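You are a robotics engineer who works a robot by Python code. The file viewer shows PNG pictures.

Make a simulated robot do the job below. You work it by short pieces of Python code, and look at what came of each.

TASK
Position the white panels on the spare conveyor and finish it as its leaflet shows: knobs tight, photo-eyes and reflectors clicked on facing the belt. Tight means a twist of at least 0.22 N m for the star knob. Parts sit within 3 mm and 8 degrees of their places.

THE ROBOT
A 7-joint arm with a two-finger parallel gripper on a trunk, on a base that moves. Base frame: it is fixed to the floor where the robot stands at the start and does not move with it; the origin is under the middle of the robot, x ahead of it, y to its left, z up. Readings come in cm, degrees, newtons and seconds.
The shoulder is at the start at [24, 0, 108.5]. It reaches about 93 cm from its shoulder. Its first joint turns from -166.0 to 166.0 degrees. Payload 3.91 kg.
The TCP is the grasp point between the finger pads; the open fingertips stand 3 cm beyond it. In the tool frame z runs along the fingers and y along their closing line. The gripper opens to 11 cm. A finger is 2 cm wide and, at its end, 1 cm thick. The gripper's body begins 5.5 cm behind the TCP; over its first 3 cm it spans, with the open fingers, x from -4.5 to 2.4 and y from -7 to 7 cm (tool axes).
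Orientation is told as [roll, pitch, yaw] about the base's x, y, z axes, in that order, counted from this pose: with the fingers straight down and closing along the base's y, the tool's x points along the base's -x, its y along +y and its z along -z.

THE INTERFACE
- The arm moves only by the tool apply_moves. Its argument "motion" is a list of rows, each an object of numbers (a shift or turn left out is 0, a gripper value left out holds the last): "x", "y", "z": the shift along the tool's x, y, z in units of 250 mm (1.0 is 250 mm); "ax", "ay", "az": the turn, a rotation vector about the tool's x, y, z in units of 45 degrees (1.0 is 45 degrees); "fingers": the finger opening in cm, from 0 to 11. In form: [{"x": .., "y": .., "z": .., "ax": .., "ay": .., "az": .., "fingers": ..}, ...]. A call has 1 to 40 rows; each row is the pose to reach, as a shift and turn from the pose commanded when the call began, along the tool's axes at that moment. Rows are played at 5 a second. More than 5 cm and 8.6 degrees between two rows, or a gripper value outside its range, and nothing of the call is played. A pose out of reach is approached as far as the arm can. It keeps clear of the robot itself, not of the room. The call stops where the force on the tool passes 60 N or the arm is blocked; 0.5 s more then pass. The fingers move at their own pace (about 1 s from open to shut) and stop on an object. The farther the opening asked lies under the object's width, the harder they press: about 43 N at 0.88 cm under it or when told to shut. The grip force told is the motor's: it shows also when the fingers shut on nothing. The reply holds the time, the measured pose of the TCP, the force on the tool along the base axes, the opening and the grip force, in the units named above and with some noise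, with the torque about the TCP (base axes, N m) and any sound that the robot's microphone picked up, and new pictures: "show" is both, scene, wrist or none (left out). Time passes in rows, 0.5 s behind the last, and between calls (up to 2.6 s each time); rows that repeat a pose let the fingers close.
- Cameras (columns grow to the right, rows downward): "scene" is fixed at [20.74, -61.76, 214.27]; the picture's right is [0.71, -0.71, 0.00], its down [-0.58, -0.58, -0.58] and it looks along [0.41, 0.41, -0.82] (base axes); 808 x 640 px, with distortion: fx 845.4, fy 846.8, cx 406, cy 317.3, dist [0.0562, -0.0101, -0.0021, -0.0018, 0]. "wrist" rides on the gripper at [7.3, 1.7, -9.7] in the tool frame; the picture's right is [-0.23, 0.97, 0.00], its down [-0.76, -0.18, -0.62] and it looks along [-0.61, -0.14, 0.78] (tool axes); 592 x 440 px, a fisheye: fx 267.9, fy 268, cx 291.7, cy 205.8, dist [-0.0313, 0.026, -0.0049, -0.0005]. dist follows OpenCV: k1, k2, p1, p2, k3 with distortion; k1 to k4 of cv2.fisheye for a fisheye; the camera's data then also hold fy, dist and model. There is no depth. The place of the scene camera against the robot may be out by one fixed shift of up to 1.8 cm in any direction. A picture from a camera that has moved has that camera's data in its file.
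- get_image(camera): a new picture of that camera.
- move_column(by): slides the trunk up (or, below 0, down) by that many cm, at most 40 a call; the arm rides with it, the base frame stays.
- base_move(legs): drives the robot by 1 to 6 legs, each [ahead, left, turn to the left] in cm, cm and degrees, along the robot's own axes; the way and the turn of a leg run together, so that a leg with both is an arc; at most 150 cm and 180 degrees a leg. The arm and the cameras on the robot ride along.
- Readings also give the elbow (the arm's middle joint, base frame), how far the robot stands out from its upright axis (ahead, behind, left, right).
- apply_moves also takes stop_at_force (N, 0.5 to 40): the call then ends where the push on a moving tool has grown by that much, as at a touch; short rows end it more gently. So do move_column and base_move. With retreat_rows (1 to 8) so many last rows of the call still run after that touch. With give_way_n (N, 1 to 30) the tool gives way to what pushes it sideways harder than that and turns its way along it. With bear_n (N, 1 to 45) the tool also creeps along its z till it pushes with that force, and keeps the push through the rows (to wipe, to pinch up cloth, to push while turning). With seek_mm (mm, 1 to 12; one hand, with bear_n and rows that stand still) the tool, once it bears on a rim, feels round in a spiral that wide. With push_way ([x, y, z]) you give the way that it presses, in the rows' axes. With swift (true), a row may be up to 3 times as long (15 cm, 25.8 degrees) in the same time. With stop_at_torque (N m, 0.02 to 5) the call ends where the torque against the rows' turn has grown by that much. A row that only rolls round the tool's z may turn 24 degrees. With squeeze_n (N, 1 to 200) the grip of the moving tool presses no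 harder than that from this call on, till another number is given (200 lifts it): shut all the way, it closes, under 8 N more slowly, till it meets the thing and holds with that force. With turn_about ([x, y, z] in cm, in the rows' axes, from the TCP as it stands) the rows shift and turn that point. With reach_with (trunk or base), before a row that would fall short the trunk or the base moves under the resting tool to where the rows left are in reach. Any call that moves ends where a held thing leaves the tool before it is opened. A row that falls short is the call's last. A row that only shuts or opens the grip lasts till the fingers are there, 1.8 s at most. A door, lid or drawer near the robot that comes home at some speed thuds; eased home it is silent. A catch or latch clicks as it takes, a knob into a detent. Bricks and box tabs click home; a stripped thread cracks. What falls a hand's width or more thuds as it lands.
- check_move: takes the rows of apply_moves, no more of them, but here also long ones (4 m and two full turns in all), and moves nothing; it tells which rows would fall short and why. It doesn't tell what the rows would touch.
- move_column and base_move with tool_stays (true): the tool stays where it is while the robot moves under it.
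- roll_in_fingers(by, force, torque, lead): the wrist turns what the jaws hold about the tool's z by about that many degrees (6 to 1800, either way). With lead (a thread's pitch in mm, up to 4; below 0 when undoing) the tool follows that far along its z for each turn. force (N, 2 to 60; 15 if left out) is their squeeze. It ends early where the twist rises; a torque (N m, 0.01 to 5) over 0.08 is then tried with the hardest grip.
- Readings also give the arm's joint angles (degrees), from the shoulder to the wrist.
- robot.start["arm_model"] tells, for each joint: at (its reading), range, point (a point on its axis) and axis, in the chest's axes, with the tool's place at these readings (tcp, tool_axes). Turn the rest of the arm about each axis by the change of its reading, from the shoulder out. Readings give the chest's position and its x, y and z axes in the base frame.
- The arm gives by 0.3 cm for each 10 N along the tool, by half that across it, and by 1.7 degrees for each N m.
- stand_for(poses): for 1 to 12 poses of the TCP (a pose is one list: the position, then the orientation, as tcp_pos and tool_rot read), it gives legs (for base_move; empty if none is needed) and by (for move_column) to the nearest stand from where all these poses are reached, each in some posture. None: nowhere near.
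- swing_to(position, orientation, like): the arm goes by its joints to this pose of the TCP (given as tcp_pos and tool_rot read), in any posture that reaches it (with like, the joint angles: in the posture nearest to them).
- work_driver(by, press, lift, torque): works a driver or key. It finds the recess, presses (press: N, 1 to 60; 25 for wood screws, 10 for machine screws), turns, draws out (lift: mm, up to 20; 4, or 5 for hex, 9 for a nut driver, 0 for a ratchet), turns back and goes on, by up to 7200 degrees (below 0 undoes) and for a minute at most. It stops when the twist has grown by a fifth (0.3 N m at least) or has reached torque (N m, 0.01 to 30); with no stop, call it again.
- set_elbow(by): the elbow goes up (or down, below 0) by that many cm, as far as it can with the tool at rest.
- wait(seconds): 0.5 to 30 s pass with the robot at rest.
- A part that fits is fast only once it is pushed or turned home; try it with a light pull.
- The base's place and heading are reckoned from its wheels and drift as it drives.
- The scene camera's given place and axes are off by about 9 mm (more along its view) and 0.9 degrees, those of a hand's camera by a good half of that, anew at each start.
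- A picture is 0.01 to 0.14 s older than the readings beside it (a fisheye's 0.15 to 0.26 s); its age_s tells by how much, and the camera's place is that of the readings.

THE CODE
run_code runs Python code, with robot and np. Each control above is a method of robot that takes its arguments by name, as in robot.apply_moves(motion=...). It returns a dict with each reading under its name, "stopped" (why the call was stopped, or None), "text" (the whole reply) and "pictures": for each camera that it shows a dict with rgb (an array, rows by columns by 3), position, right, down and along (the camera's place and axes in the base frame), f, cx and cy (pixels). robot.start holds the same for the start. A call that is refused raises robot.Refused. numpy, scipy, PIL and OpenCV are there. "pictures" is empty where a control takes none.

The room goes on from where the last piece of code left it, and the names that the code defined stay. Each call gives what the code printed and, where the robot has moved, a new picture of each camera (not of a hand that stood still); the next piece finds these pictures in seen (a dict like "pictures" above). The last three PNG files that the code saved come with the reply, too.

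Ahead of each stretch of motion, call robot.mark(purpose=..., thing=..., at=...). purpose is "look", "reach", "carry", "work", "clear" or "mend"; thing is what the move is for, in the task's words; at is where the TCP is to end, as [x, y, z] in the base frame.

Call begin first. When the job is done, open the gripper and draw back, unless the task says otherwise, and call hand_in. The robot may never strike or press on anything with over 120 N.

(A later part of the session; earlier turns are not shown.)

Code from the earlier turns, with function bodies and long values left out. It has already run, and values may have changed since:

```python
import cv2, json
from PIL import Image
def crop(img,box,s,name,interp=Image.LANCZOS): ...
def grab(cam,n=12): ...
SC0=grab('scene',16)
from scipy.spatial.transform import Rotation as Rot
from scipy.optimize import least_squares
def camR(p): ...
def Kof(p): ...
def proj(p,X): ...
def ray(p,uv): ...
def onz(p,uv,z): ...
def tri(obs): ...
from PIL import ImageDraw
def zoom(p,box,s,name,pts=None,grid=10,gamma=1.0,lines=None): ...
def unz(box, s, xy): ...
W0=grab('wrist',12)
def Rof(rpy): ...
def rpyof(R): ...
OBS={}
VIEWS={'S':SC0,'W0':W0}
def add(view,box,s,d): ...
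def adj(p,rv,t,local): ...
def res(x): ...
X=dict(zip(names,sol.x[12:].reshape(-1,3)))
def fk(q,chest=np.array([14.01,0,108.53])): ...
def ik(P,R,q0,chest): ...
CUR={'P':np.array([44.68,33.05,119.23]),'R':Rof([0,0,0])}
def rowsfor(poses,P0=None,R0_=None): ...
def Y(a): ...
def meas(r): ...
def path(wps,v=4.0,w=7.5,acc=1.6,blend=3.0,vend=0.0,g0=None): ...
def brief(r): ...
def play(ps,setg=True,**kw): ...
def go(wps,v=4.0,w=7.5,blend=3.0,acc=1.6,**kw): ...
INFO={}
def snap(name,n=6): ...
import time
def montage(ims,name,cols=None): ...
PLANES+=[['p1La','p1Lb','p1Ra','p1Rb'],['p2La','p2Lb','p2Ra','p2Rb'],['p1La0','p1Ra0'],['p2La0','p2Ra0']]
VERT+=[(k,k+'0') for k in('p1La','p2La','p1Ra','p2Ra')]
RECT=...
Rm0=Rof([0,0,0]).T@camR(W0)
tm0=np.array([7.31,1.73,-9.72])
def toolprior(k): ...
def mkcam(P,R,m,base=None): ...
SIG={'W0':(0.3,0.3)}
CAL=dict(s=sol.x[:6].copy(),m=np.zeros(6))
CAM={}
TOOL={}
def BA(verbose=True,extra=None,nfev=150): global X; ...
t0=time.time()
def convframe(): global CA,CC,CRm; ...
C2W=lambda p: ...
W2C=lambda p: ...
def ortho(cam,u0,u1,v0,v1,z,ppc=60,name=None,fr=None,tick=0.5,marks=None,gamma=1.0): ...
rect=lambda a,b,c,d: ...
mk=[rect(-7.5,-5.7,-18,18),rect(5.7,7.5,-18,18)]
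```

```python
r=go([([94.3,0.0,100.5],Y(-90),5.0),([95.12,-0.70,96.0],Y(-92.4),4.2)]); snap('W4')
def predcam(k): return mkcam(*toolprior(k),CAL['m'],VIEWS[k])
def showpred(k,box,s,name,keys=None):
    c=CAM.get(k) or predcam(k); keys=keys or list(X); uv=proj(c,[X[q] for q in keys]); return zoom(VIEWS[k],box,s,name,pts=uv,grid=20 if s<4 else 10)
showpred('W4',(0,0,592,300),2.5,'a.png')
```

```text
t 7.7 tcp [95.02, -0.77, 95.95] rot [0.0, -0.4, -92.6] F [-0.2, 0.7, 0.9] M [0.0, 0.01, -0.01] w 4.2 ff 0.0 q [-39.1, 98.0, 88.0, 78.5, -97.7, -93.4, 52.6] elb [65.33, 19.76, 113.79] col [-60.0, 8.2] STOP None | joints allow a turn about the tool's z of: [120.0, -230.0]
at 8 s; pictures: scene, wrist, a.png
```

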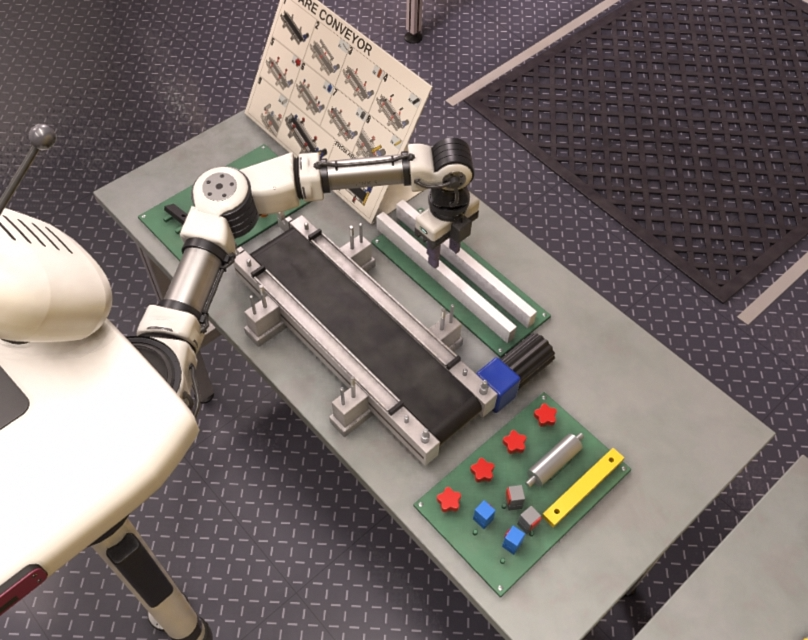

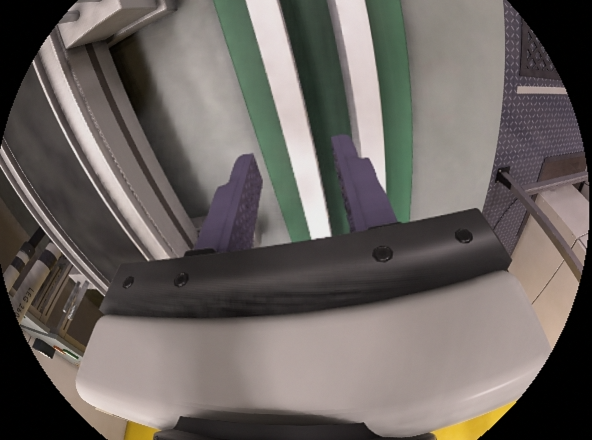

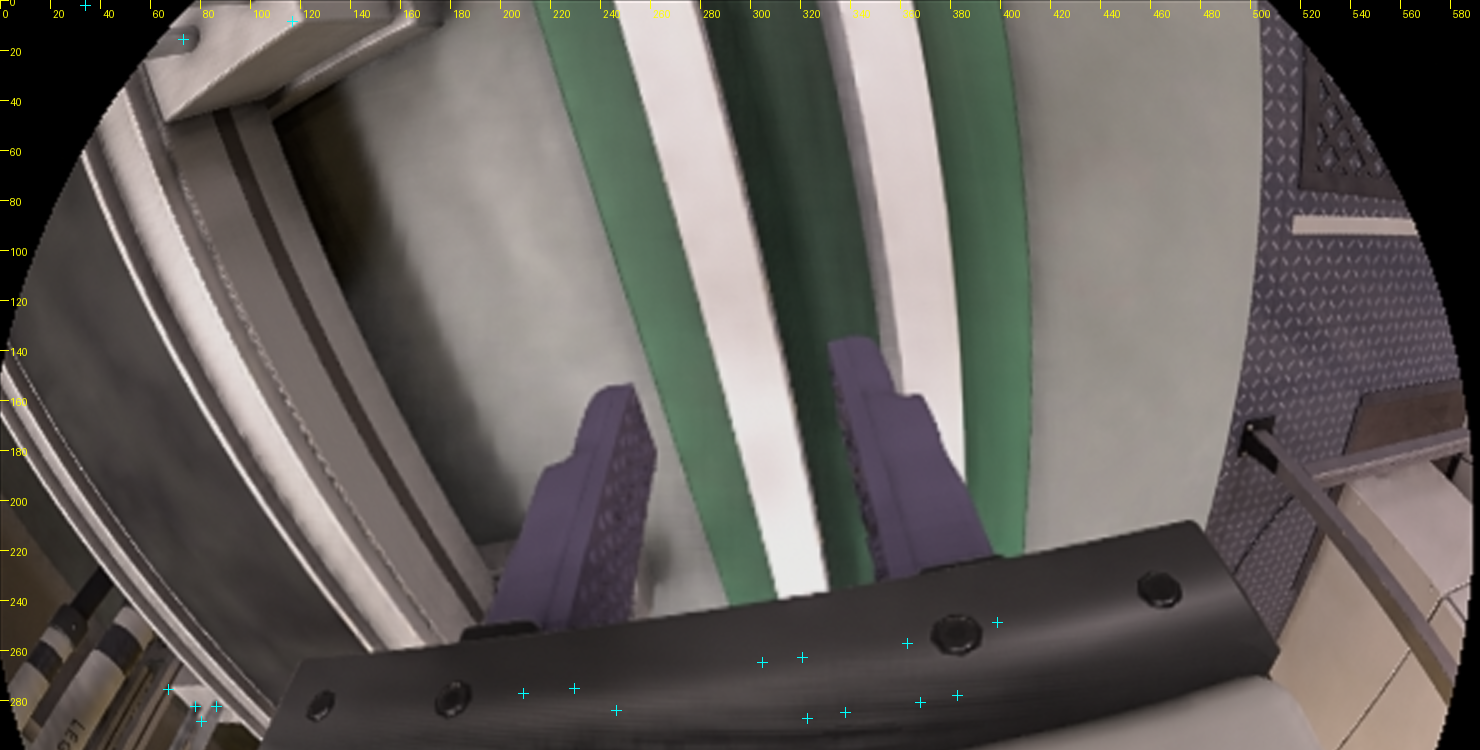

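```python
def seg(c,a,b,n=30): return proj(c,np.linspace(a,b,n))
def fingerlines(w,m=None):
    c=mkcam(np.zeros(3),np.eye(3),CAL['m'] if m is None else m); L=[]
    for s in(1,-1):
        y=s*w/2; pts=[(1,y,-4),(1,y,3),(-1,y,3),(-1,y,-4)]
        L+=[seg(c,a,b) for a,b in zip(pts,pts[1:])]; L.append(seg(c,(1,y,3),(1,y+s,3)))
    return L
c=predcam('W4')
L=[seg(c,X['p1La'],X['p1Ra']),seg(c,X['p1Lb'],X['p1Rb']),seg(c,X['p2La'],X['p2Ra']),seg(c,X['p2Lb'],X['p2Rb'])]
zoom(c,(190,80,410,260),6,'a.png',lines=L+fingerlines(4.2),gamma=0.7)
montage([zoom(W0,(160,150,230,240),8,None,lines=fingerlines(11),gamma=0.6),zoom(W0,(375,110,445,200),8,None,lines=fingerlines(11),gamma=0.6)],'b.png')
```

```text
at 8 s; pictures: a.png, b.png
```

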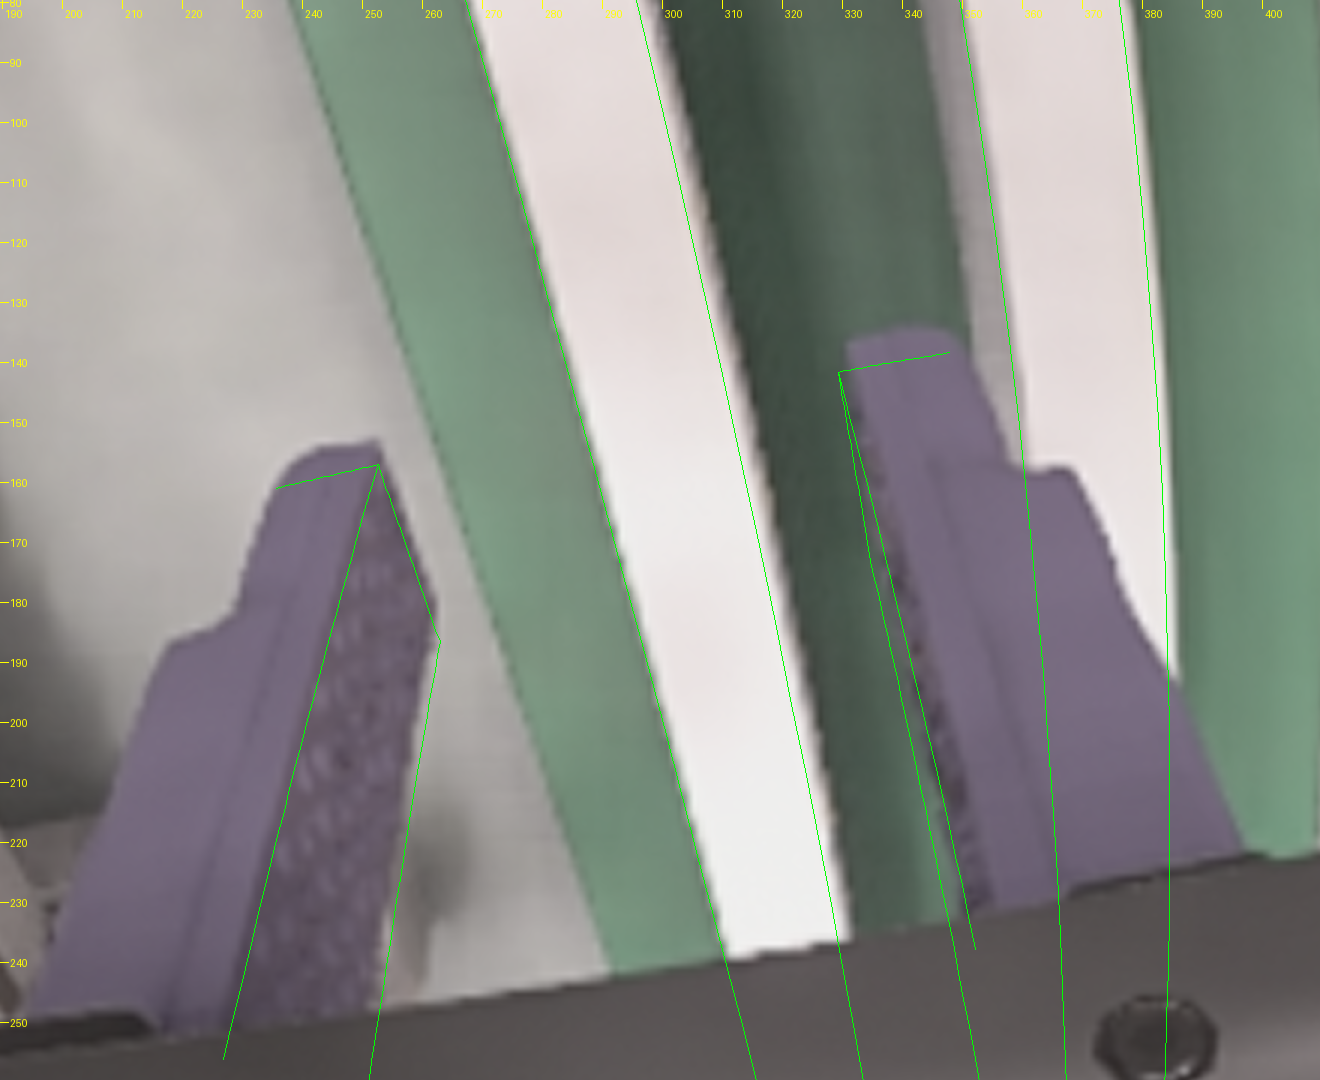

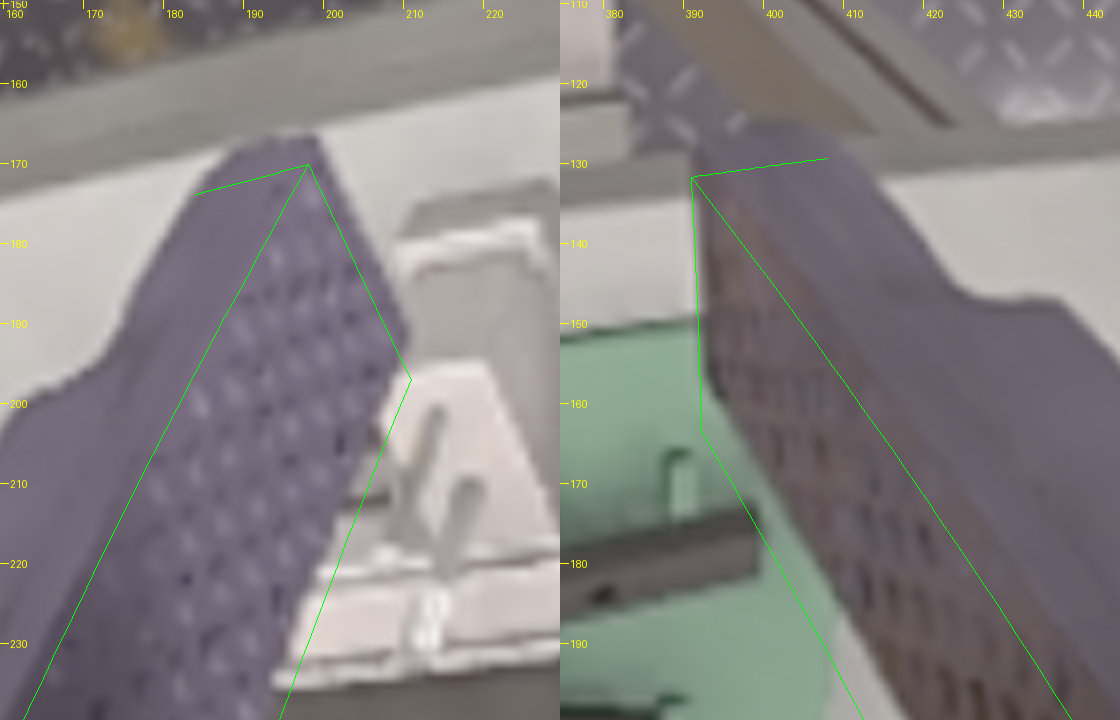

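```python
from scipy.ndimage import map_coordinates, gaussian_filter1d
def edgepts(c,a,b,n=12,half=3.5,sign=0,t0=0.0,t1=1.0,ch=None,ok=None,img=None):
    img=np.asarray(c['rgb'] if img is None else img,float); g=img.mean(2) if ch is None else img@np.array(ch,float)
    out=[]; a=np.array(a,float); b=np.array(b,float)
    for t in np.linspace(t0,t1,n):
        p,q=proj(c,[a+(b-a)*t,a+(b-a)*(t+1e-3)]); d=(q-p)/np.linalg.norm(q-p); nn=np.array([-d[1],d[0]])
        if not(3<p[0]<g.shape[1]-3 and 3<p[1]<g.shape[0]-3) or (ok and not ok(p)): continue
        s=np.arange(-half-2,half+2.01,0.1); pr=np.mean([map_coordinates(g,(p+k*d+s[:,None]*nn)[:,::-1].T,order=3,prefilter=False,mode='nearest') for k in(-1.5,-.5,.5,1.5)],0)
        gr=np.gradient(gaussian_filter1d(pr,3)); gr=np.abs(gr) if sign==0 else gr*sign
        m=np.abs(s)<=half; i=np.argmax(np.where(m,gr,-1e9)); out.append(p+s[i]*nn)
    return np.array(out)
def lineres(c,a,b,uv):
    n=np.cross(np.array(a)-c['position'],np.array(b)-c['position']); n/=np.linalg.norm(n); return ray(c,uv)@n*c['f']
FPT=[((1,-5.5,3),(198.8,165.8)),((-1,-5.5,3),(210.7,191.5)),((1,5.5,3),(391.2,126.6)),((-1,5.5,3),(392.8,157.3)),((1,-2.1,3),(252.8,152.3)),((-1,-2.1,3),(262.6,180.7)),((1,2.1,3),(330.3,136.0))]
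c0=mkcam(np.zeros(3),np.eye(3),CAL['m'],W0); c4=mkcam(np.zeros(3),np.eye(3),CAL['m'],VIEWS['W4'])
FLN=[]
for cc,y,t1 in((c0,-5.5,0.55),(c0,5.5,0.3),(c4,-2.1,0.75)):
    e=edgepts(cc,(-0.75,y,2.7),(-0.75,y,-3),8,3,t1=t1); FLN.append(((-1,y,3),(-1,y,-3),e)); print(y,lineres(cc,(-1,y,3),(-1,y,-3),e))
montage([zoom(W0,(160,150,230,260),7,None,pts=FLN[0][2],gamma=0.6),zoom(W0,(375,110,445,220),7,None,pts=FLN[1][2],gamma=0.6),zoom(VIEWS['W4'],(215,145,285,255),7,None,pts=FLN[2][2],gamma=0.6)],'a.png')
zoom(VIEWS['W4'],(40,0,190,70),8,'b.png',pts=proj(predcam('W4'),list(X.values())))
```

```text
-5.5 [1.79 1.65 1.31 1.87 1.83 1.99 2.06 2.32]
5.5 [-3.6  -3.63 -3.75 -3.88 -3.9  -1.   -3.76 -3.99]
-2.1 [1.14 1.7  1.57 1.34 1.41 1.68 1.96 1.24]
at 8 s; pictures: a.png, b.png
```

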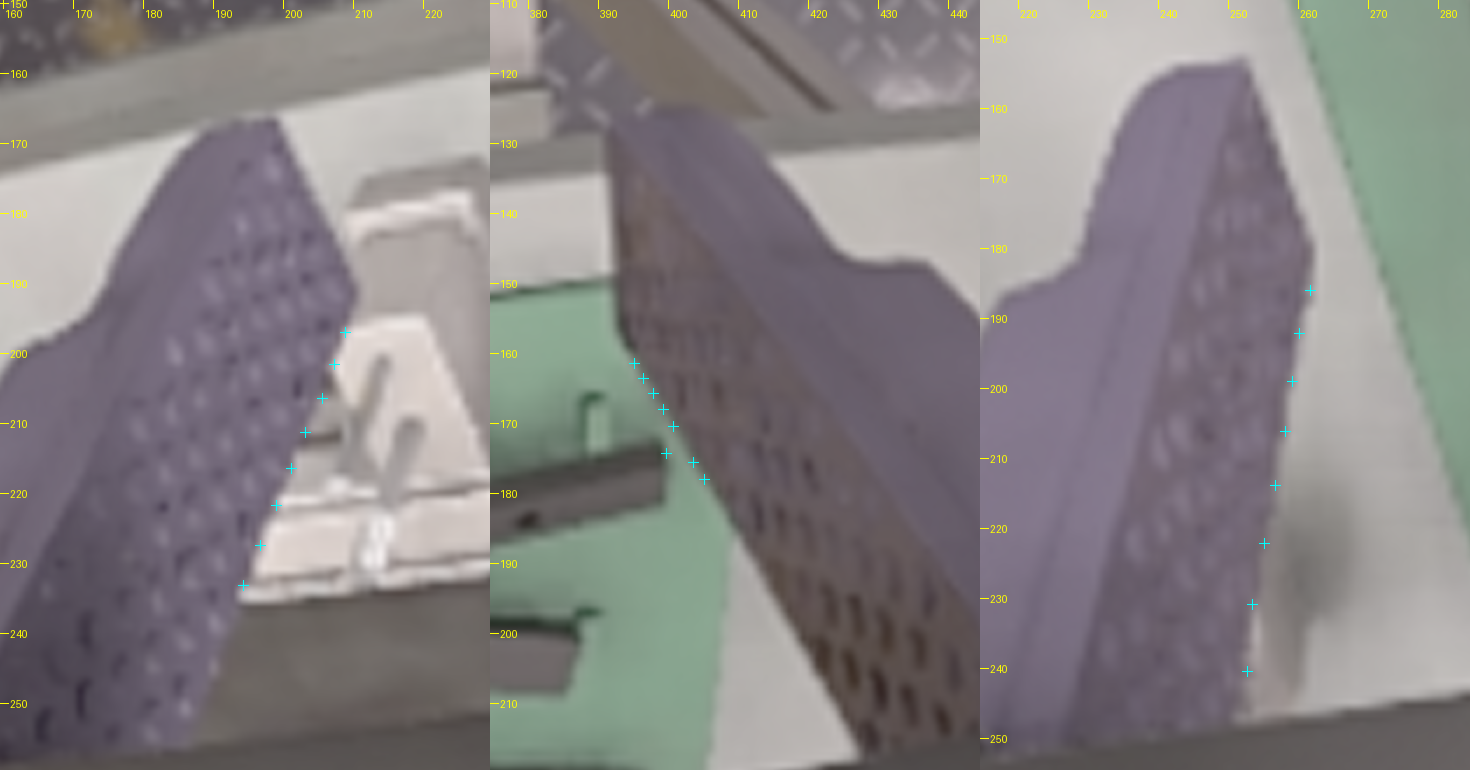

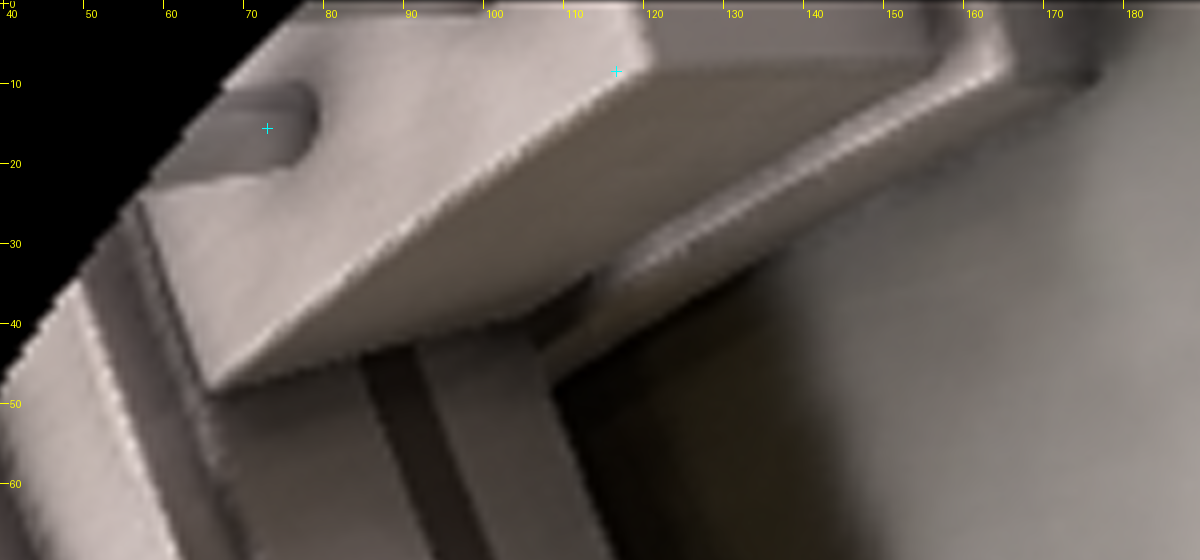

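```python
FLN[1]=(FLN[1][0],FLN[1][1],np.delete(FLN[1][2],5,0))
add('W4',(40,0,190,70),8,dict(blkFL_or=(654,64),pinFLb=(270,122)))
LOBS=[]
c=predcam('W4'); okW=lambda p:p[1]<225-(p[0]-300)*0.12 and p[1]>5
for a,b,t1 in(('p1La','p1Ra',0.72),('p1Lb','p1Rb',0.72),('p2La','p2Ra',0.47),('p2Lb','p2Rb',0.55)):
    e=edgepts(c,X[a],X[b],10,3,t0=0.27,t1=t1,ok=okW); LOBS.append(('W4',a,b,e)); print(a,lineres(c,X[a],X[b],e))
c=CAM['W3']
for a,b,t0,t1 in(('p1La','p1Ra',0.01,0.13),('p1Lb','p1Rb',0.01,0.13),('p1La','p1Ra',0.32,0.55),('p1Lb','p1Rb',0.32,0.55),('p2Lb','p2Rb',0.01,0.15),('p2La','p2Ra',0.01,0.15)):
    e=edgepts(c,X[a],X[b],5,2,t0=t0,t1=t1,ok=okW); LOBS.append(('W3',a,b,e)); print(a,lineres(c,X[a],X[b],e))
c=CAM['S']
for a,b in(('p1La','p1Ra'),('p1Lb','p1Rb'),('p2La','p2Ra'),('p2Lb','p2Rb')):
    e=edgepts(c,X[a],X[b],8,2,t0=0.08,t1=0.92); LOBS.append(('S',a,b,e)); print(a,lineres(c,X[a],X[b],e))
CAL['f']=np.array([1.0,3.0,0.0])
def BA(verbose=True,extra=None,nfev=60,show=None):
    global X
    names=sorted({k for _,k in OBS}); wv=sorted({v for v,_ in OBS if v!='S'}|{l[0] for l in LOBS if l[0]!='S'}); pri={v:toolprior(v) for v in wv}
    for k in names:
        if k not in X:
            cs=[((CAM[v] if v in CAM else mkcam(*pri[v],CAL['m'])),OBS[(v,k)]) for (v,kk) in OBS if kk==k]
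            X[k]=tri(cs)[0] if len(cs)>1 else onz(*cs[0],89)
    idx={k:i for i,k in enumerate(names)}; n1=15; n0=n1+6*len(wv)
    per={v:([idx[k] for (w,k) in OBS if w==v],np.array([OBS[(w,k)] for (w,k) in OBS if w==v])) for v in wv+['S']}
    rob=lambda e:e/(1+(e/2)**2)**0.25
    loc=lambda v,uv:ray(VIEWS[v],uv)@camR(VIEWS[v])
    Ll=[(v,a,b,loc(v,e)) for v,a,b,e in LOBS]; Fl=[(a,b,loc('W0',e)) for a,b,e in FLN]
    def lr(c,a,b,l):
        n=np.cross(a-c['position'],b-c['position']); n/=np.linalg.norm(n); return l@(np.array([c['right'],c['down'],c['along']])@n)*c['f']
    def cams(x):
        V={'S':adj(SC0,x[0:3],x[3:6],0)}; T={}
        for i,v in enumerate(wv):
            d=x[n1+6*i:n1+6+6*i]; P,R=pri[v]; T[v]=(P+d[3:],Rot.from_rotvec(d[:3],degrees=True).as_matrix()@R); V[v]=mkcam(*T[v],x[6:12],VIEWS[v])
        return V,T
    def fres(x):
        c=mkcam(np.zeros(3),np.eye(3),x[6:12]); hw,tz,dy=x[12:15]
        F=lambda p:np.array([p[0]*hw,p[1]+np.sign(p[1])*dy,p[2]+tz-3])
        return np.r_[((proj(c,[F(p) for p,_ in FPT])-[u for _,u in FPT])/0.5).ravel(),np.concatenate([lr(c,F(a),F(b),l)/0.6 for a,b,l in Fl]),(hw-1)/0.05,(tz-3)/0.08,dy/0.05]
    def res(x):
        V,_=cams(x); A=x[n0:].reshape(-1,3); Xd=dict(zip(names,A))
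        r=[x[0:3]/0.7,x[3:6]/1.2,x[6:9]/0.4,x[9:12]/0.35,fres(x)]
        for i,v in enumerate(wv):
            d=x[n1+6*i:n1+6+6*i]; a,b=SIG.get(v,(0.06,0.1)); r+=[d[:3]/b,d[3:]/a]
        for v,(ii,uv) in per.items():
            if len(ii): r.append(rob(((proj(V[v],A[ii])-uv)/0.35).ravel()))
        for v,a,b,l in Ll: r.append(rob(lr(V[v],Xd[a],Xd[b],l)/0.6))
        for P in PLANES:
            z=np.array([Xd[k][2] for k in P if k in Xd]); r.append((z-z.mean())/0.02)
        for a,b in VERT: r.append((Xd[a]-Xd[b])[:2]/0.02)
        for P in RECT:
            a,b,c,d=[Xd[k] for k in P]; r.append(((a+c-b-d)[:2])/0.03); u=(b-a+c-d)[:2]; w=(d-a+c-b)[:2]
            r.append([u@w/2/max(np.linalg.norm(u),np.linalg.norm(w))/0.03])
        r.append((A[:,2]-90)/20)
        if extra: r.append(extra(Xd))
        return np.concatenate(r)
    x0=np.r_[CAL['s'],CAL['m'],CAL['f'],np.zeros(6*len(wv)),np.array([X[k] for k in names]).ravel()]
    s=least_squares(res,x0,method='lm',max_nfev=nfev*len(x0),xtol=1e-6,ftol=1e-5); x=s.x
    CAL['s'],CAL['m'],CAL['f']=x[:6],x[6:12],x[12:15]; V,T=cams(x); CAM.update(V); TOOL.update(T); X.update(zip(names,x[n0:].reshape(-1,3)))
    C=np.linalg.pinv(s.jac.T@s.jac); sd=np.sqrt(np.diag(C))
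    print('cost',s.cost,'scene',x[:6],'mount',x[6:12],'sd',sd[6:12],'finger',x[12:15],'fres',np.abs(fres(x)).max())
    for i,v in enumerate(wv): print(v,x[n1+6*i:n1+6+6*i],'tool-cmd',T[v][0]-INFO[v]['cmd'][0],Rot.from_matrix(T[v][1]@INFO[v]['cmd'][1].T).as_rotvec(degrees=True))
    for (v,k),uv in OBS.items():
        e=proj(V[v],X[k])[0]-uv
        if np.linalg.norm(e)>0.9: print('  big',v,k,e)
    convframe(); print('conv',CC,CA)
    if verbose: print(' | '.join(f'{k} {X[k]}' for k in names if show is None or k.startswith(show)))
BA(show=('p1','p2','stud','rail','sl','mP'))
```

```text
p1La [-0.37 -0.57 -0.48 -0.49 -0.59 -0.7  -0.7  -0.6  -0.5  -0.6 ]
p1Lb [-1.02 -0.95 -1.25 -2.84 -1.78 -1.89 -2.9  -1.5  -2.4  -1.9 ]
p2La [-0.84 -0.85 -0.77 -0.87 -0.87 -0.98 -1.08 -0.89 -1.09]
p2Lb [-1.22 -1.15 -1.16 -1.17 -1.47 -1.48 -1.39 -1.4  -1.3 ]
p1La [0.38 0.47 0.38 0.38 0.48]
p1Lb [-0.19 -0.28 -0.29 -0.29 -0.39]
p1La [0.3 0.2 0.1 0.1 0.3]
p1Lb [-0.49 -0.6  -0.6  -0.6  -0.7 ]
p2Lb [-0.19 -0.57 -0.29 -0.29 -0.29]
p2La [0.19 0.28 0.19 0.19 0.19]
p1La [0.49 0.4  0.4  0.4  0.3  0.3  0.2  0.2 ]
p1Lb [-0.2  -0.2  -0.3  -0.3  -0.4  -0.4  -0.5  -0.49]
p2La [0.49 0.39 0.49 0.4  0.4  0.2  0.2  0.3 ]
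p2Lb [ 0.   -0.1  -0.2  -0.2  -0.2  -0.3  -0.3  -0.29]
cost 193.7641520882496 scene [-0.8   0.9  -0.67  0.43  0.98 -0.16] mount [ 0.06 -0.7  -0.16 -0.37 -0.1  -0.35] sd [0.08 0.09 0.08 0.04 0.02 0.09] finger [0.97 3.02 0.06] fres 1.105937287732393
W0 [-0.05 -0.25  0.06  0.24  0.03 -0.09] tool-cmd [ 0.26  0.01 -0.09] [-0.05 -0.25  0.06]
W1 [-0.01  0.02  0.   -0.02 -0.02  0.05] tool-cmd [ 0.01 -0.03  0.03] [-0.02  0.01 -0.09]
W2 [ 0.03 -0.   -0.03 -0.    0.01 -0.04] tool-cmd [-0.04  0.09 -0.1 ] [ 0.14 -0.09 -0.21]
W3 [ 0.    0.03  0.03 -0.01 -0.06 -0.  ] tool-cmd [ 0.06 -0.11  0.03] [ 0.05  0.19 -0.01]
W4 [ 0.01 -0.01 -0.1   0.02  0.07 -0.01] tool-cmd [-0.07  0.06 -0.03] [-0.24 -0.04 -0.2 ]
  big W3 blkFL_or [2.84 0.1 ]
  big W4 pinFLb [ 24.03 -14.6 ]
conv [74.46  1.37  0.  ] -2.6088444663728496
mP1 [92.94 14.66 85.58] | mP2 [ 91.36 -18.93  85.58] | mP3 [103.04 -19.48  85.58] | mP4 [104.61  14.12  85.58] | p1La [95.11 16.98 89.23] | p1La0 [95.11 16.98 85.74] | p1Lb [96.9  16.91 89.22] | p1Ra [ 93.37 -18.91  89.22] | p1Ra0 [ 93.37 -18.91  85.74] | p1Rb [ 95.17 -18.98  89.23] | p2La [100.13  16.51  89.25] | p2Lb [101.89  16.43  89.26] | p2Ra [ 98.47 -19.27  89.26] | p2Ra0 [ 98.47 -19.28  85.78] | p2Rb [100.23 -19.36  89.26] | railFLi [80.8  25.56 91.66] | railFLo [83.65 25.44 91.67] | railFRi [ 78.44 -26.15  91.67] | railFRo [ 81.32 -26.27  91.66] | railNLi [70.45 26.03 91.67] | railNLo [67.6  26.15 91.66] | railNRi [ 68.1  -25.69  91.66] | railNRo [ 65.27 -25.56  91.67] | sl1 [66.55 35.92 89.41] | sl2 [74.04 35.58 89.41] | sl3 [81.51 35.25 89.41] | sl4 [89.   34.89 89.41] | studFL [85.   12.9  97.68] | studFLb [84.99 12.9  91.8 ] | studFR [ 83.9  -11.08  97.68] | studFRb [ 83.9  -11.08  91.81] | studNL [65.04 13.81 97.68] | studNLb [65.05 13.81 91.8 ] | studNR [ 63.93 -10.16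  97.67] | studNRb [ 63.92 -10.16  91.81]
at 8 s; pictures: none, as the robot has not moved
```

```python
OBS[('W4','studFLb')]=OBS.pop(('W4','pinFLb')); OBS.pop(('W3','blkFL_or'))
BA(show=('p1','p2','stud','rail','sl','mP'))
for k in('W0','W1','W2','W3','W4'):
    r=INFO[k]['r']; Pc,Rc=INFO[k]['cmd']; p,R,_=fk(r['joint angles'],np.array([14.01,0,108.53]) if k=='W0' else np.array([25.35,0,108.53]))
    rv=lambda R:Rot.from_matrix(R@Rc.T).as_rotvec(degrees=True)
    Rk=camR(VIEWS[k])@Rm0.T
    print(k,'fk',p-Pc,rv(R),'read',meas(r)[0]-Pc,rv(meas(r)[1]),'cam',VIEWS[k]['position']-Rk@tm0-Pc,rv(Rk),r['chest position'],r['chest axes'][0])
```

```text
cost 72.10680105789591 scene [-0.79  0.81 -0.77  0.61  0.9   0.13] mount [ 0.08 -0.62 -0.25 -0.38 -0.12 -0.34] sd [0.08 0.08 0.08 0.04 0.02 0.09] finger [0.97 3.02 0.05] fres 1.0805738508197364
W0 [-0.05 -0.26  0.08  0.26 -0.   -0.1 ] tool-cmd [ 0.28 -0.03 -0.1 ] [-0.05 -0.26  0.08]
W1 [-0.02  0.02  0.01 -0.01 -0.02  0.05] tool-cmd [ 0.01 -0.03  0.03] [-0.03  0.   -0.08]
W2 [ 0.03 -0.01 -0.01  0.    0.04 -0.04] tool-cmd [-0.03  0.12 -0.1 ] [ 0.14 -0.1  -0.19]
W3 [ 0.01  0.06  0.04  0.01  0.01 -0.01] tool-cmd [ 0.07 -0.04  0.02] [ 0.06  0.21 -0.01]
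W4 [ 0.   -0.01 -0.03 -0.01 -0.02  0.02] tool-cmd [-0.1  -0.04 -0.01] [-0.24 -0.03 -0.14]
  big S blkFL_or [ 1.04 -0.14]
conv [74.51  1.45  0.  ] -2.4854252144790068
mP1 [92.92 14.76 85.62] | mP2 [ 91.41 -18.78  85.62] | mP3 [103.06 -19.3   85.62] | mP4 [104.57  14.25  85.62] | p1La [95.06 17.08 89.29] | p1La0 [95.05 17.08 85.81] | p1Lb [96.84 17.02 89.29] | p1Ra [ 93.39 -18.77  89.29] | p1Ra0 [ 93.4  -18.77  85.81] | p1Rb [ 95.19 -18.84  89.29] | p2La [100.05  16.61  89.32] | p2Lb [101.81  16.54  89.33] | p2Ra [ 98.48 -19.12  89.33] | p2Ra0 [ 98.48 -19.13  85.86] | p2Rb [100.23 -19.2   89.33] | railFLi [80.78 25.61 91.7 ] | railFLo [83.62 25.5  91.7 ] | railFRi [ 78.53 -26.02  91.7 ] | railFRo [ 81.4  -26.14  91.69] | railNLi [70.44 26.06 91.7 ] | railNLo [67.59 26.17 91.69] | railNRi [ 68.2  -25.58  91.7 ] | railNRo [ 65.38 -25.45  91.7 ] | sl1 [66.52 35.93 89.44] | sl2 [74.01 35.61 89.44] | sl3 [81.46 35.29 89.44] | sl4 [88.94 34.95 89.44] | studFL [84.99 12.98 97.7 ] | studFLb [84.99 12.99 91.84] | studFR [ 83.95 -10.96  97.7 ] | studFRb [ 83.95 -10.96  91.84] | studNL [65.07 13.85 97.7 ] | studNLb [65.07 13.85 91.83] | studNR [ 64.01 -10.08  97.69] | studNRb [ 64.   -10.08  91.84]
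W0 fk [ 0.   -0.01  0.02] [0.01 0.03 0.01] read [ 0.05 -0.06 -0.05] [0. 0. 0.] cam [ 0.   -0.02  0.05] [0. 0. 0.] [14.01, 0.01, 108.53] [1.0, 0.0, 0.0]
W1 fk [-0.03  0.05  0.08] [0.01 0.03 0.01] read [-0.04 -0.05 -0.04] [ 0.   0.  -0.1] cam [ 0.11  0.   -0.01] [-0.02 -0.05 -0.17] [25.47, 0.03, 108.56] [1.0, -0.0023, -0.0004]
W2 fk [-0.07  0.24  0.01] [ 0.16 -0.14  0.04] read [-0.06  0.16 -0.04] [ 0.17 -0.1  -0.2 ] cam [-0.04  0.09 -0.14] [ 0.18 -0.17 -0.33] [25.48, 0.04, 108.56] [1.0, -0.0022, 0.0]
W3 fk [0.06 0.03 0.08] [0.01 0.29 0.03] read [ 0.12 -0.09  0.08] [0.08 0.27 0.  ] cam [ 0.06 -0.07  0.03] [ 0.07  0.19 -0.13] [25.49, 0.03, 108.6] [1.0, -0.0023, 0.0]
W4 fk [-0.08  0.06 -0.16] [-0.28  0.05  0.02] read [-0.1  -0.07 -0.05] [-0.4   0.02 -0.2 ] cam [-0.14  0.02 -0.01] [-0.33 -0.09 -0.12] [25.32, 0.1, 108.55] [1.0, -0.0023, 0.0]
at 8 s; pictures: none, as the robot has not moved
```

```python
Rz=lambda a:Rot.from_euler('z',a,degrees=True).as_matrix()
piv=np.array([56.05,32.99,119.17])
for k in('W1','W2','W3','W4'):
    P,R=INFO[k]['cmd']; INFO[k]['cmd']=(piv+Rz(-0.13)@(P-piv),Rz(-0.13)@R)
CUR['P'],CUR['R']=INFO['W4']['cmd']
CH=np.array([25.42,0.02,108.54])
def fkw(r):
    p,R,_=fk(r['joint angles'],np.zeros(3)); dz=-60.0-r['trunk travel left (down, up)'][0]
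    return CH+[0,0,dz]+Rz(-0.13)@p,Rz(-0.13)@R
def toolprior(k):
    I=INFO[k]; p=VIEWS[k]; Pc,Rc=I['cmd']; Pm,Rm=meas(I['r']); Rk=camR(p)@Rm0.T
    Pf,Rf=fkw(I['r']) if k!='W0' else (Pc,Rc)
    R=Rot.from_matrix([Rf,Rm,Rk]).mean().as_matrix(); Pk=p['position']-R@tm0
    return ((Pm+Pk+Pf)/3 if I.get('nocmd') else (Pc+Pm+Pk+Pf)/4),R
BA(show=('p1','p2'))
def pan(i):
    P=np.array([X[f'p{i}{s}'] for s in('La','Lb','Ra','Rb')]); d=P[0]+P[1]-P[2]-P[3]; return P.mean(0),np.degrees(np.arctan2(-d[0],d[1]))
print(pan(1),pan(2))
c,a=pan(1); G=c+[0,0,0.6]
r=go([(G,Y(a-90))],v=2.5)
r=play([(G,Y(a-90),0.6)]); snap('W5')
c=predcam('W5')
L=[seg(c,X['p1La'],X['p1Ra']),seg(c,X['p1Lb'],X['p1Rb'])]
zoom(c,(150,0,450,260),4,'a.png',lines=L,gamma=0.8)
```

```text
cost 71.92913196659678 scene [-0.79  0.82 -0.71  0.59  0.93  0.04] mount [ 0.08 -0.64 -0.23 -0.38 -0.12 -0.34] sd [0.08 0.08 0.08 0.04 0.02 0.09] finger [0.97 3.02 0.05] fres 1.0690500696630372
W0 [-0.04 -0.27  0.04  0.26  0.02 -0.08] tool-cmd [ 0.28 -0.   -0.08] [-0.04 -0.27  0.04]
W1 [-0.    0.02  0.01 -0.02 -0.01  0.05] tool-cmd [ 0.03 -0.02  0.05] [-0.01  0.01  0.01]
W2 [-0.02  0.03 -0.02 -0.01  0.02 -0.05] tool-cmd [ 0.    0.15 -0.09] [ 0.15 -0.11 -0.1 ]
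W3 [ 0.02 -0.    0.03  0.03  0.01 -0.02] tool-cmd [ 0.15 -0.    0.03] [0.07 0.25 0.08]
W4 [ 0.01 -0.   -0.04 -0.01 -0.01  0.03] tool-cmd [-0.02  0.02 -0.02] [-0.33 -0.01 -0.05]
  big S blkFL_or [ 1.08 -0.15]
conv [74.5   1.43  0.  ] -2.5456133080336847
p1La [95.07 17.05 89.29] | p1La0 [95.07 17.05 85.81] | p1Lb [96.86 16.98 89.28] | p1Ra [ 93.37 -18.82  89.28] | p1Ra0 [ 93.37 -18.82  85.81] | p1Rb [ 95.16 -18.89  89.29] | p2La [100.06  16.57  89.32] | p2Lb [101.82  16.5   89.33] | p2Ra [ 98.45 -19.18  89.33] | p2Ra0 [ 98.45 -19.19  85.86] | p2Rb [100.2  -19.26  89.33]
(array([95.11, -0.92, 89.29]), np.float64(-2.7109758149923744)) (array([100.13,  -1.34,  89.33]), np.float64(-2.5822057403589747))
t 9.2 tcp [95.15, -0.95, 89.96] rot [0.1, -0.4, -92.5] F [-0.4, 0.9, 0.4] M [0.03, 0.03, 0.03] w 4.2 ff 0.0 q [-39.2, 94.5, 92.1, 79.6, -95.0, -88.5, 52.0] elb [65.56, 19.64, 110.7] col [-60.0, 8.2] STOP None | joints allow a turn about the tool's z of: [120.0, -240.0]
t 10.1 tcp [95.15, -0.95, 89.96] rot [0.1, -0.4, -92.9] F [0.8, 0.3, 0.7] M [0.0, 0.03, 0.0] w 1.77 ff 43.1 q [-39.2, 94.5, 92.1, 79.6, -95.0, -88.6, 52.5] elb [65.56, 19.64, 110.7] col [-60.0, 8.2] STOP None | mean force: [-0.29, -0.18, -0.11] | joints allow a turn about the tool's z of: [120.0, -240.0]
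at 10 s; pictures: scene, wrist, a.png
```

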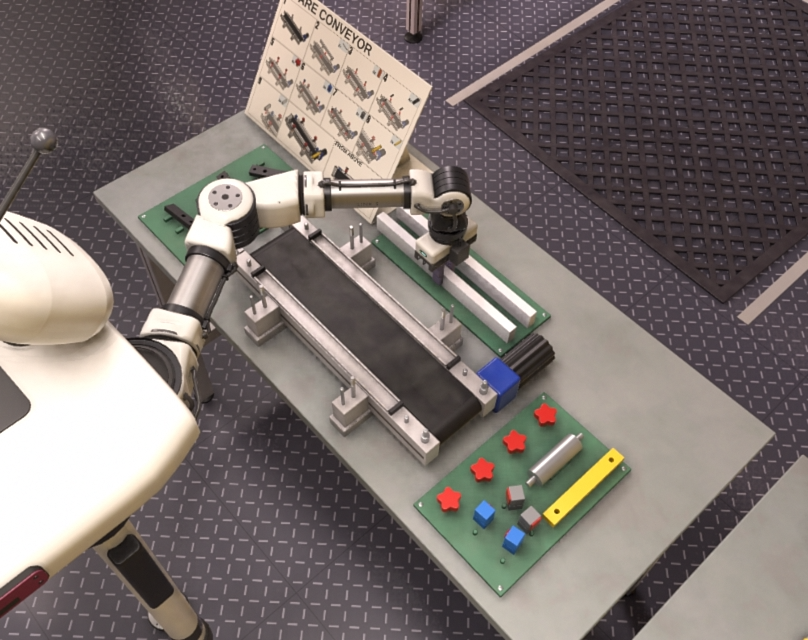

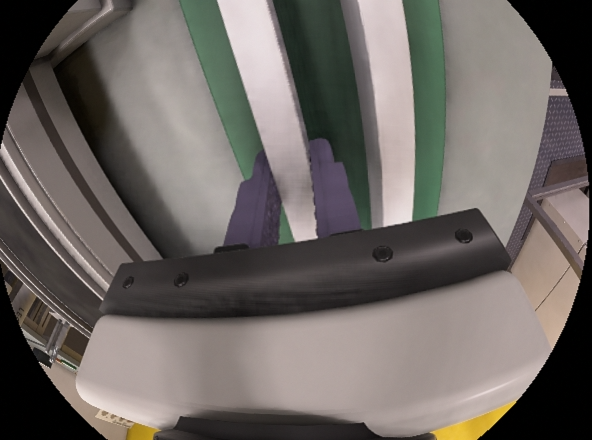

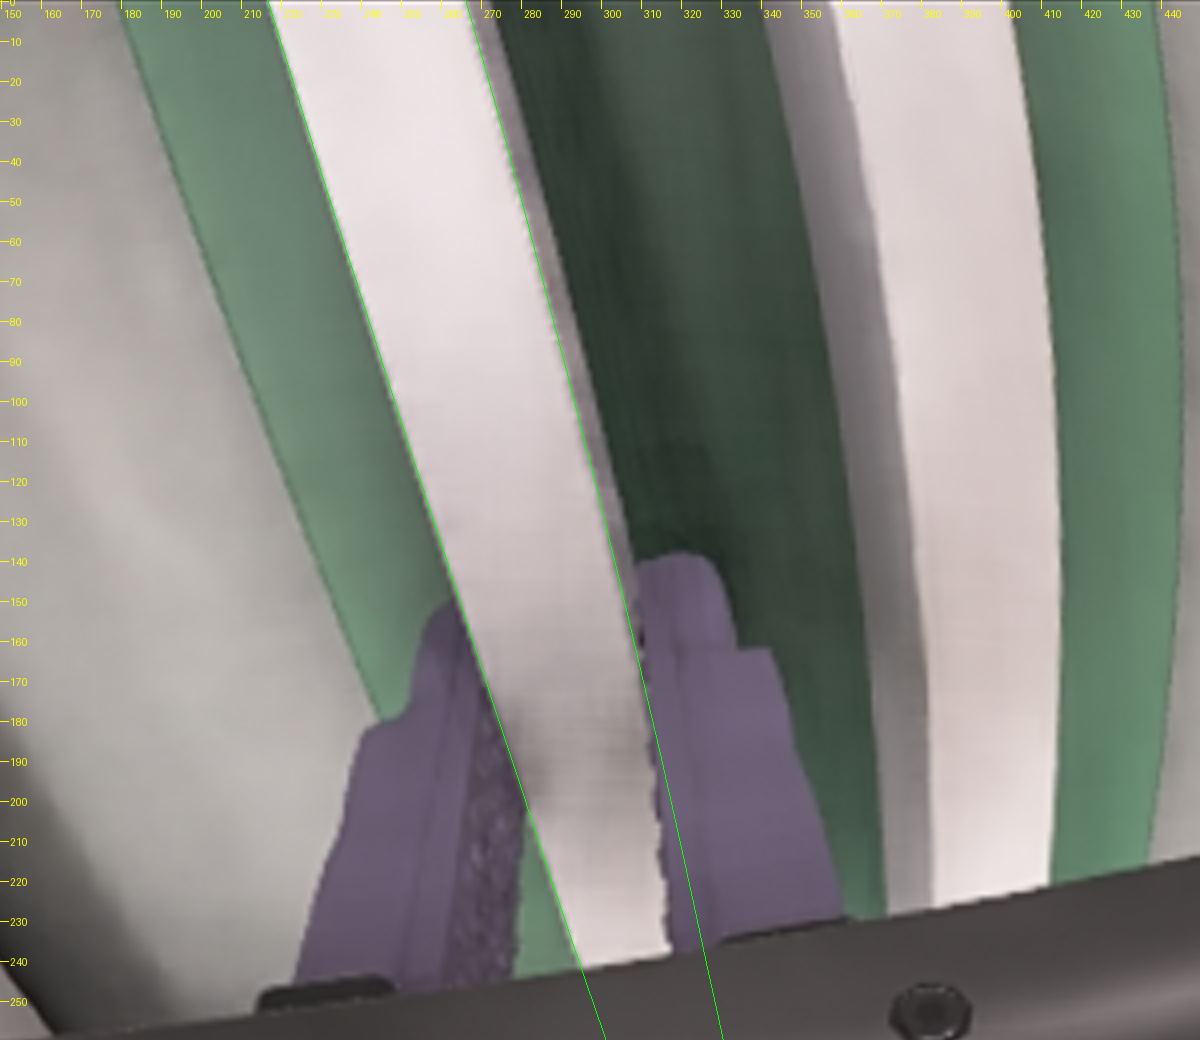

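```python
T1=C2W([-6.58,0,95.8])
robot.mark(purpose='carry',thing='white panel',at=T1.round(1).tolist())
Rt=Y(CA-90)
r=go([([G[0],G[1],104],Y(a-90)),([T1[0],T1[1],104],Rt),([T1[0],T1[1],97.6],Rt)],blend=4.5,v=3.5); snap('W6')
def scene(n=4):
    p=grab('scene',n); q=dict(CAM['S']); q['rgb']=p['rgb']; return q
Sn=scene()
def boxlines(c,P,R,h):
    s=np.array([[i,j,k] for i in(-1,1) for j in(-1,1) for k in(-1,1)]); V=np.array(P)+(s*np.array(h))@R.T
    return [seg(c,V[i],V[j],12) for i in range(8) for j in range(i) if np.abs(s[i]-s[j]).sum()==2]
Pt,Rtool=toolprior('W6'); Pp=Pt+Rtool@[0,0,0.62+1.75]
print(W2C(Pt),rpyof(Rtool))
L=boxlines(Sn,Pp,Rtool,[17.95,0.9,1.75])
montage([zoom(Sn,(235,235,305,305),9,None,lines=L),zoom(Sn,(360,360,430,430),9,None,lines=L)],'a.png')
c=predcam('W6')
L=[seg(c,C2W([u,-18,92.2]),C2W([u,18,92.2]),60) for u in(-7.95,-7.65,-5.5,-5.2)]+boxlines(c,Pp,Rtool,[17.95,0.9,1.75])
zoom(c,(150,0,450,260),4,'b.png',lines=L,gamma=0.9)
```

```text
t 13.9 tcp [67.97, 1.65, 97.48] rot [0.0, 0.1, -92.3] F [0.4, 0.6, -1.4] M [0.0, -0.04, -0.01] w 1.77 ff 43.5 q [-72.6, 100.6, 76.8, 135.1, -106.7, -91.8, 28.3] elb [49.15, 32.42, 116.13] col [-60.0, 8.2] STOP None | joints allow a turn about the tool's z of: [140.0, -110.0]
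[-6.52 -0.01 97.53] [  0.02   0.14 -92.36]
at 14 s; pictures: scene, wrist, a.png, b.png
```

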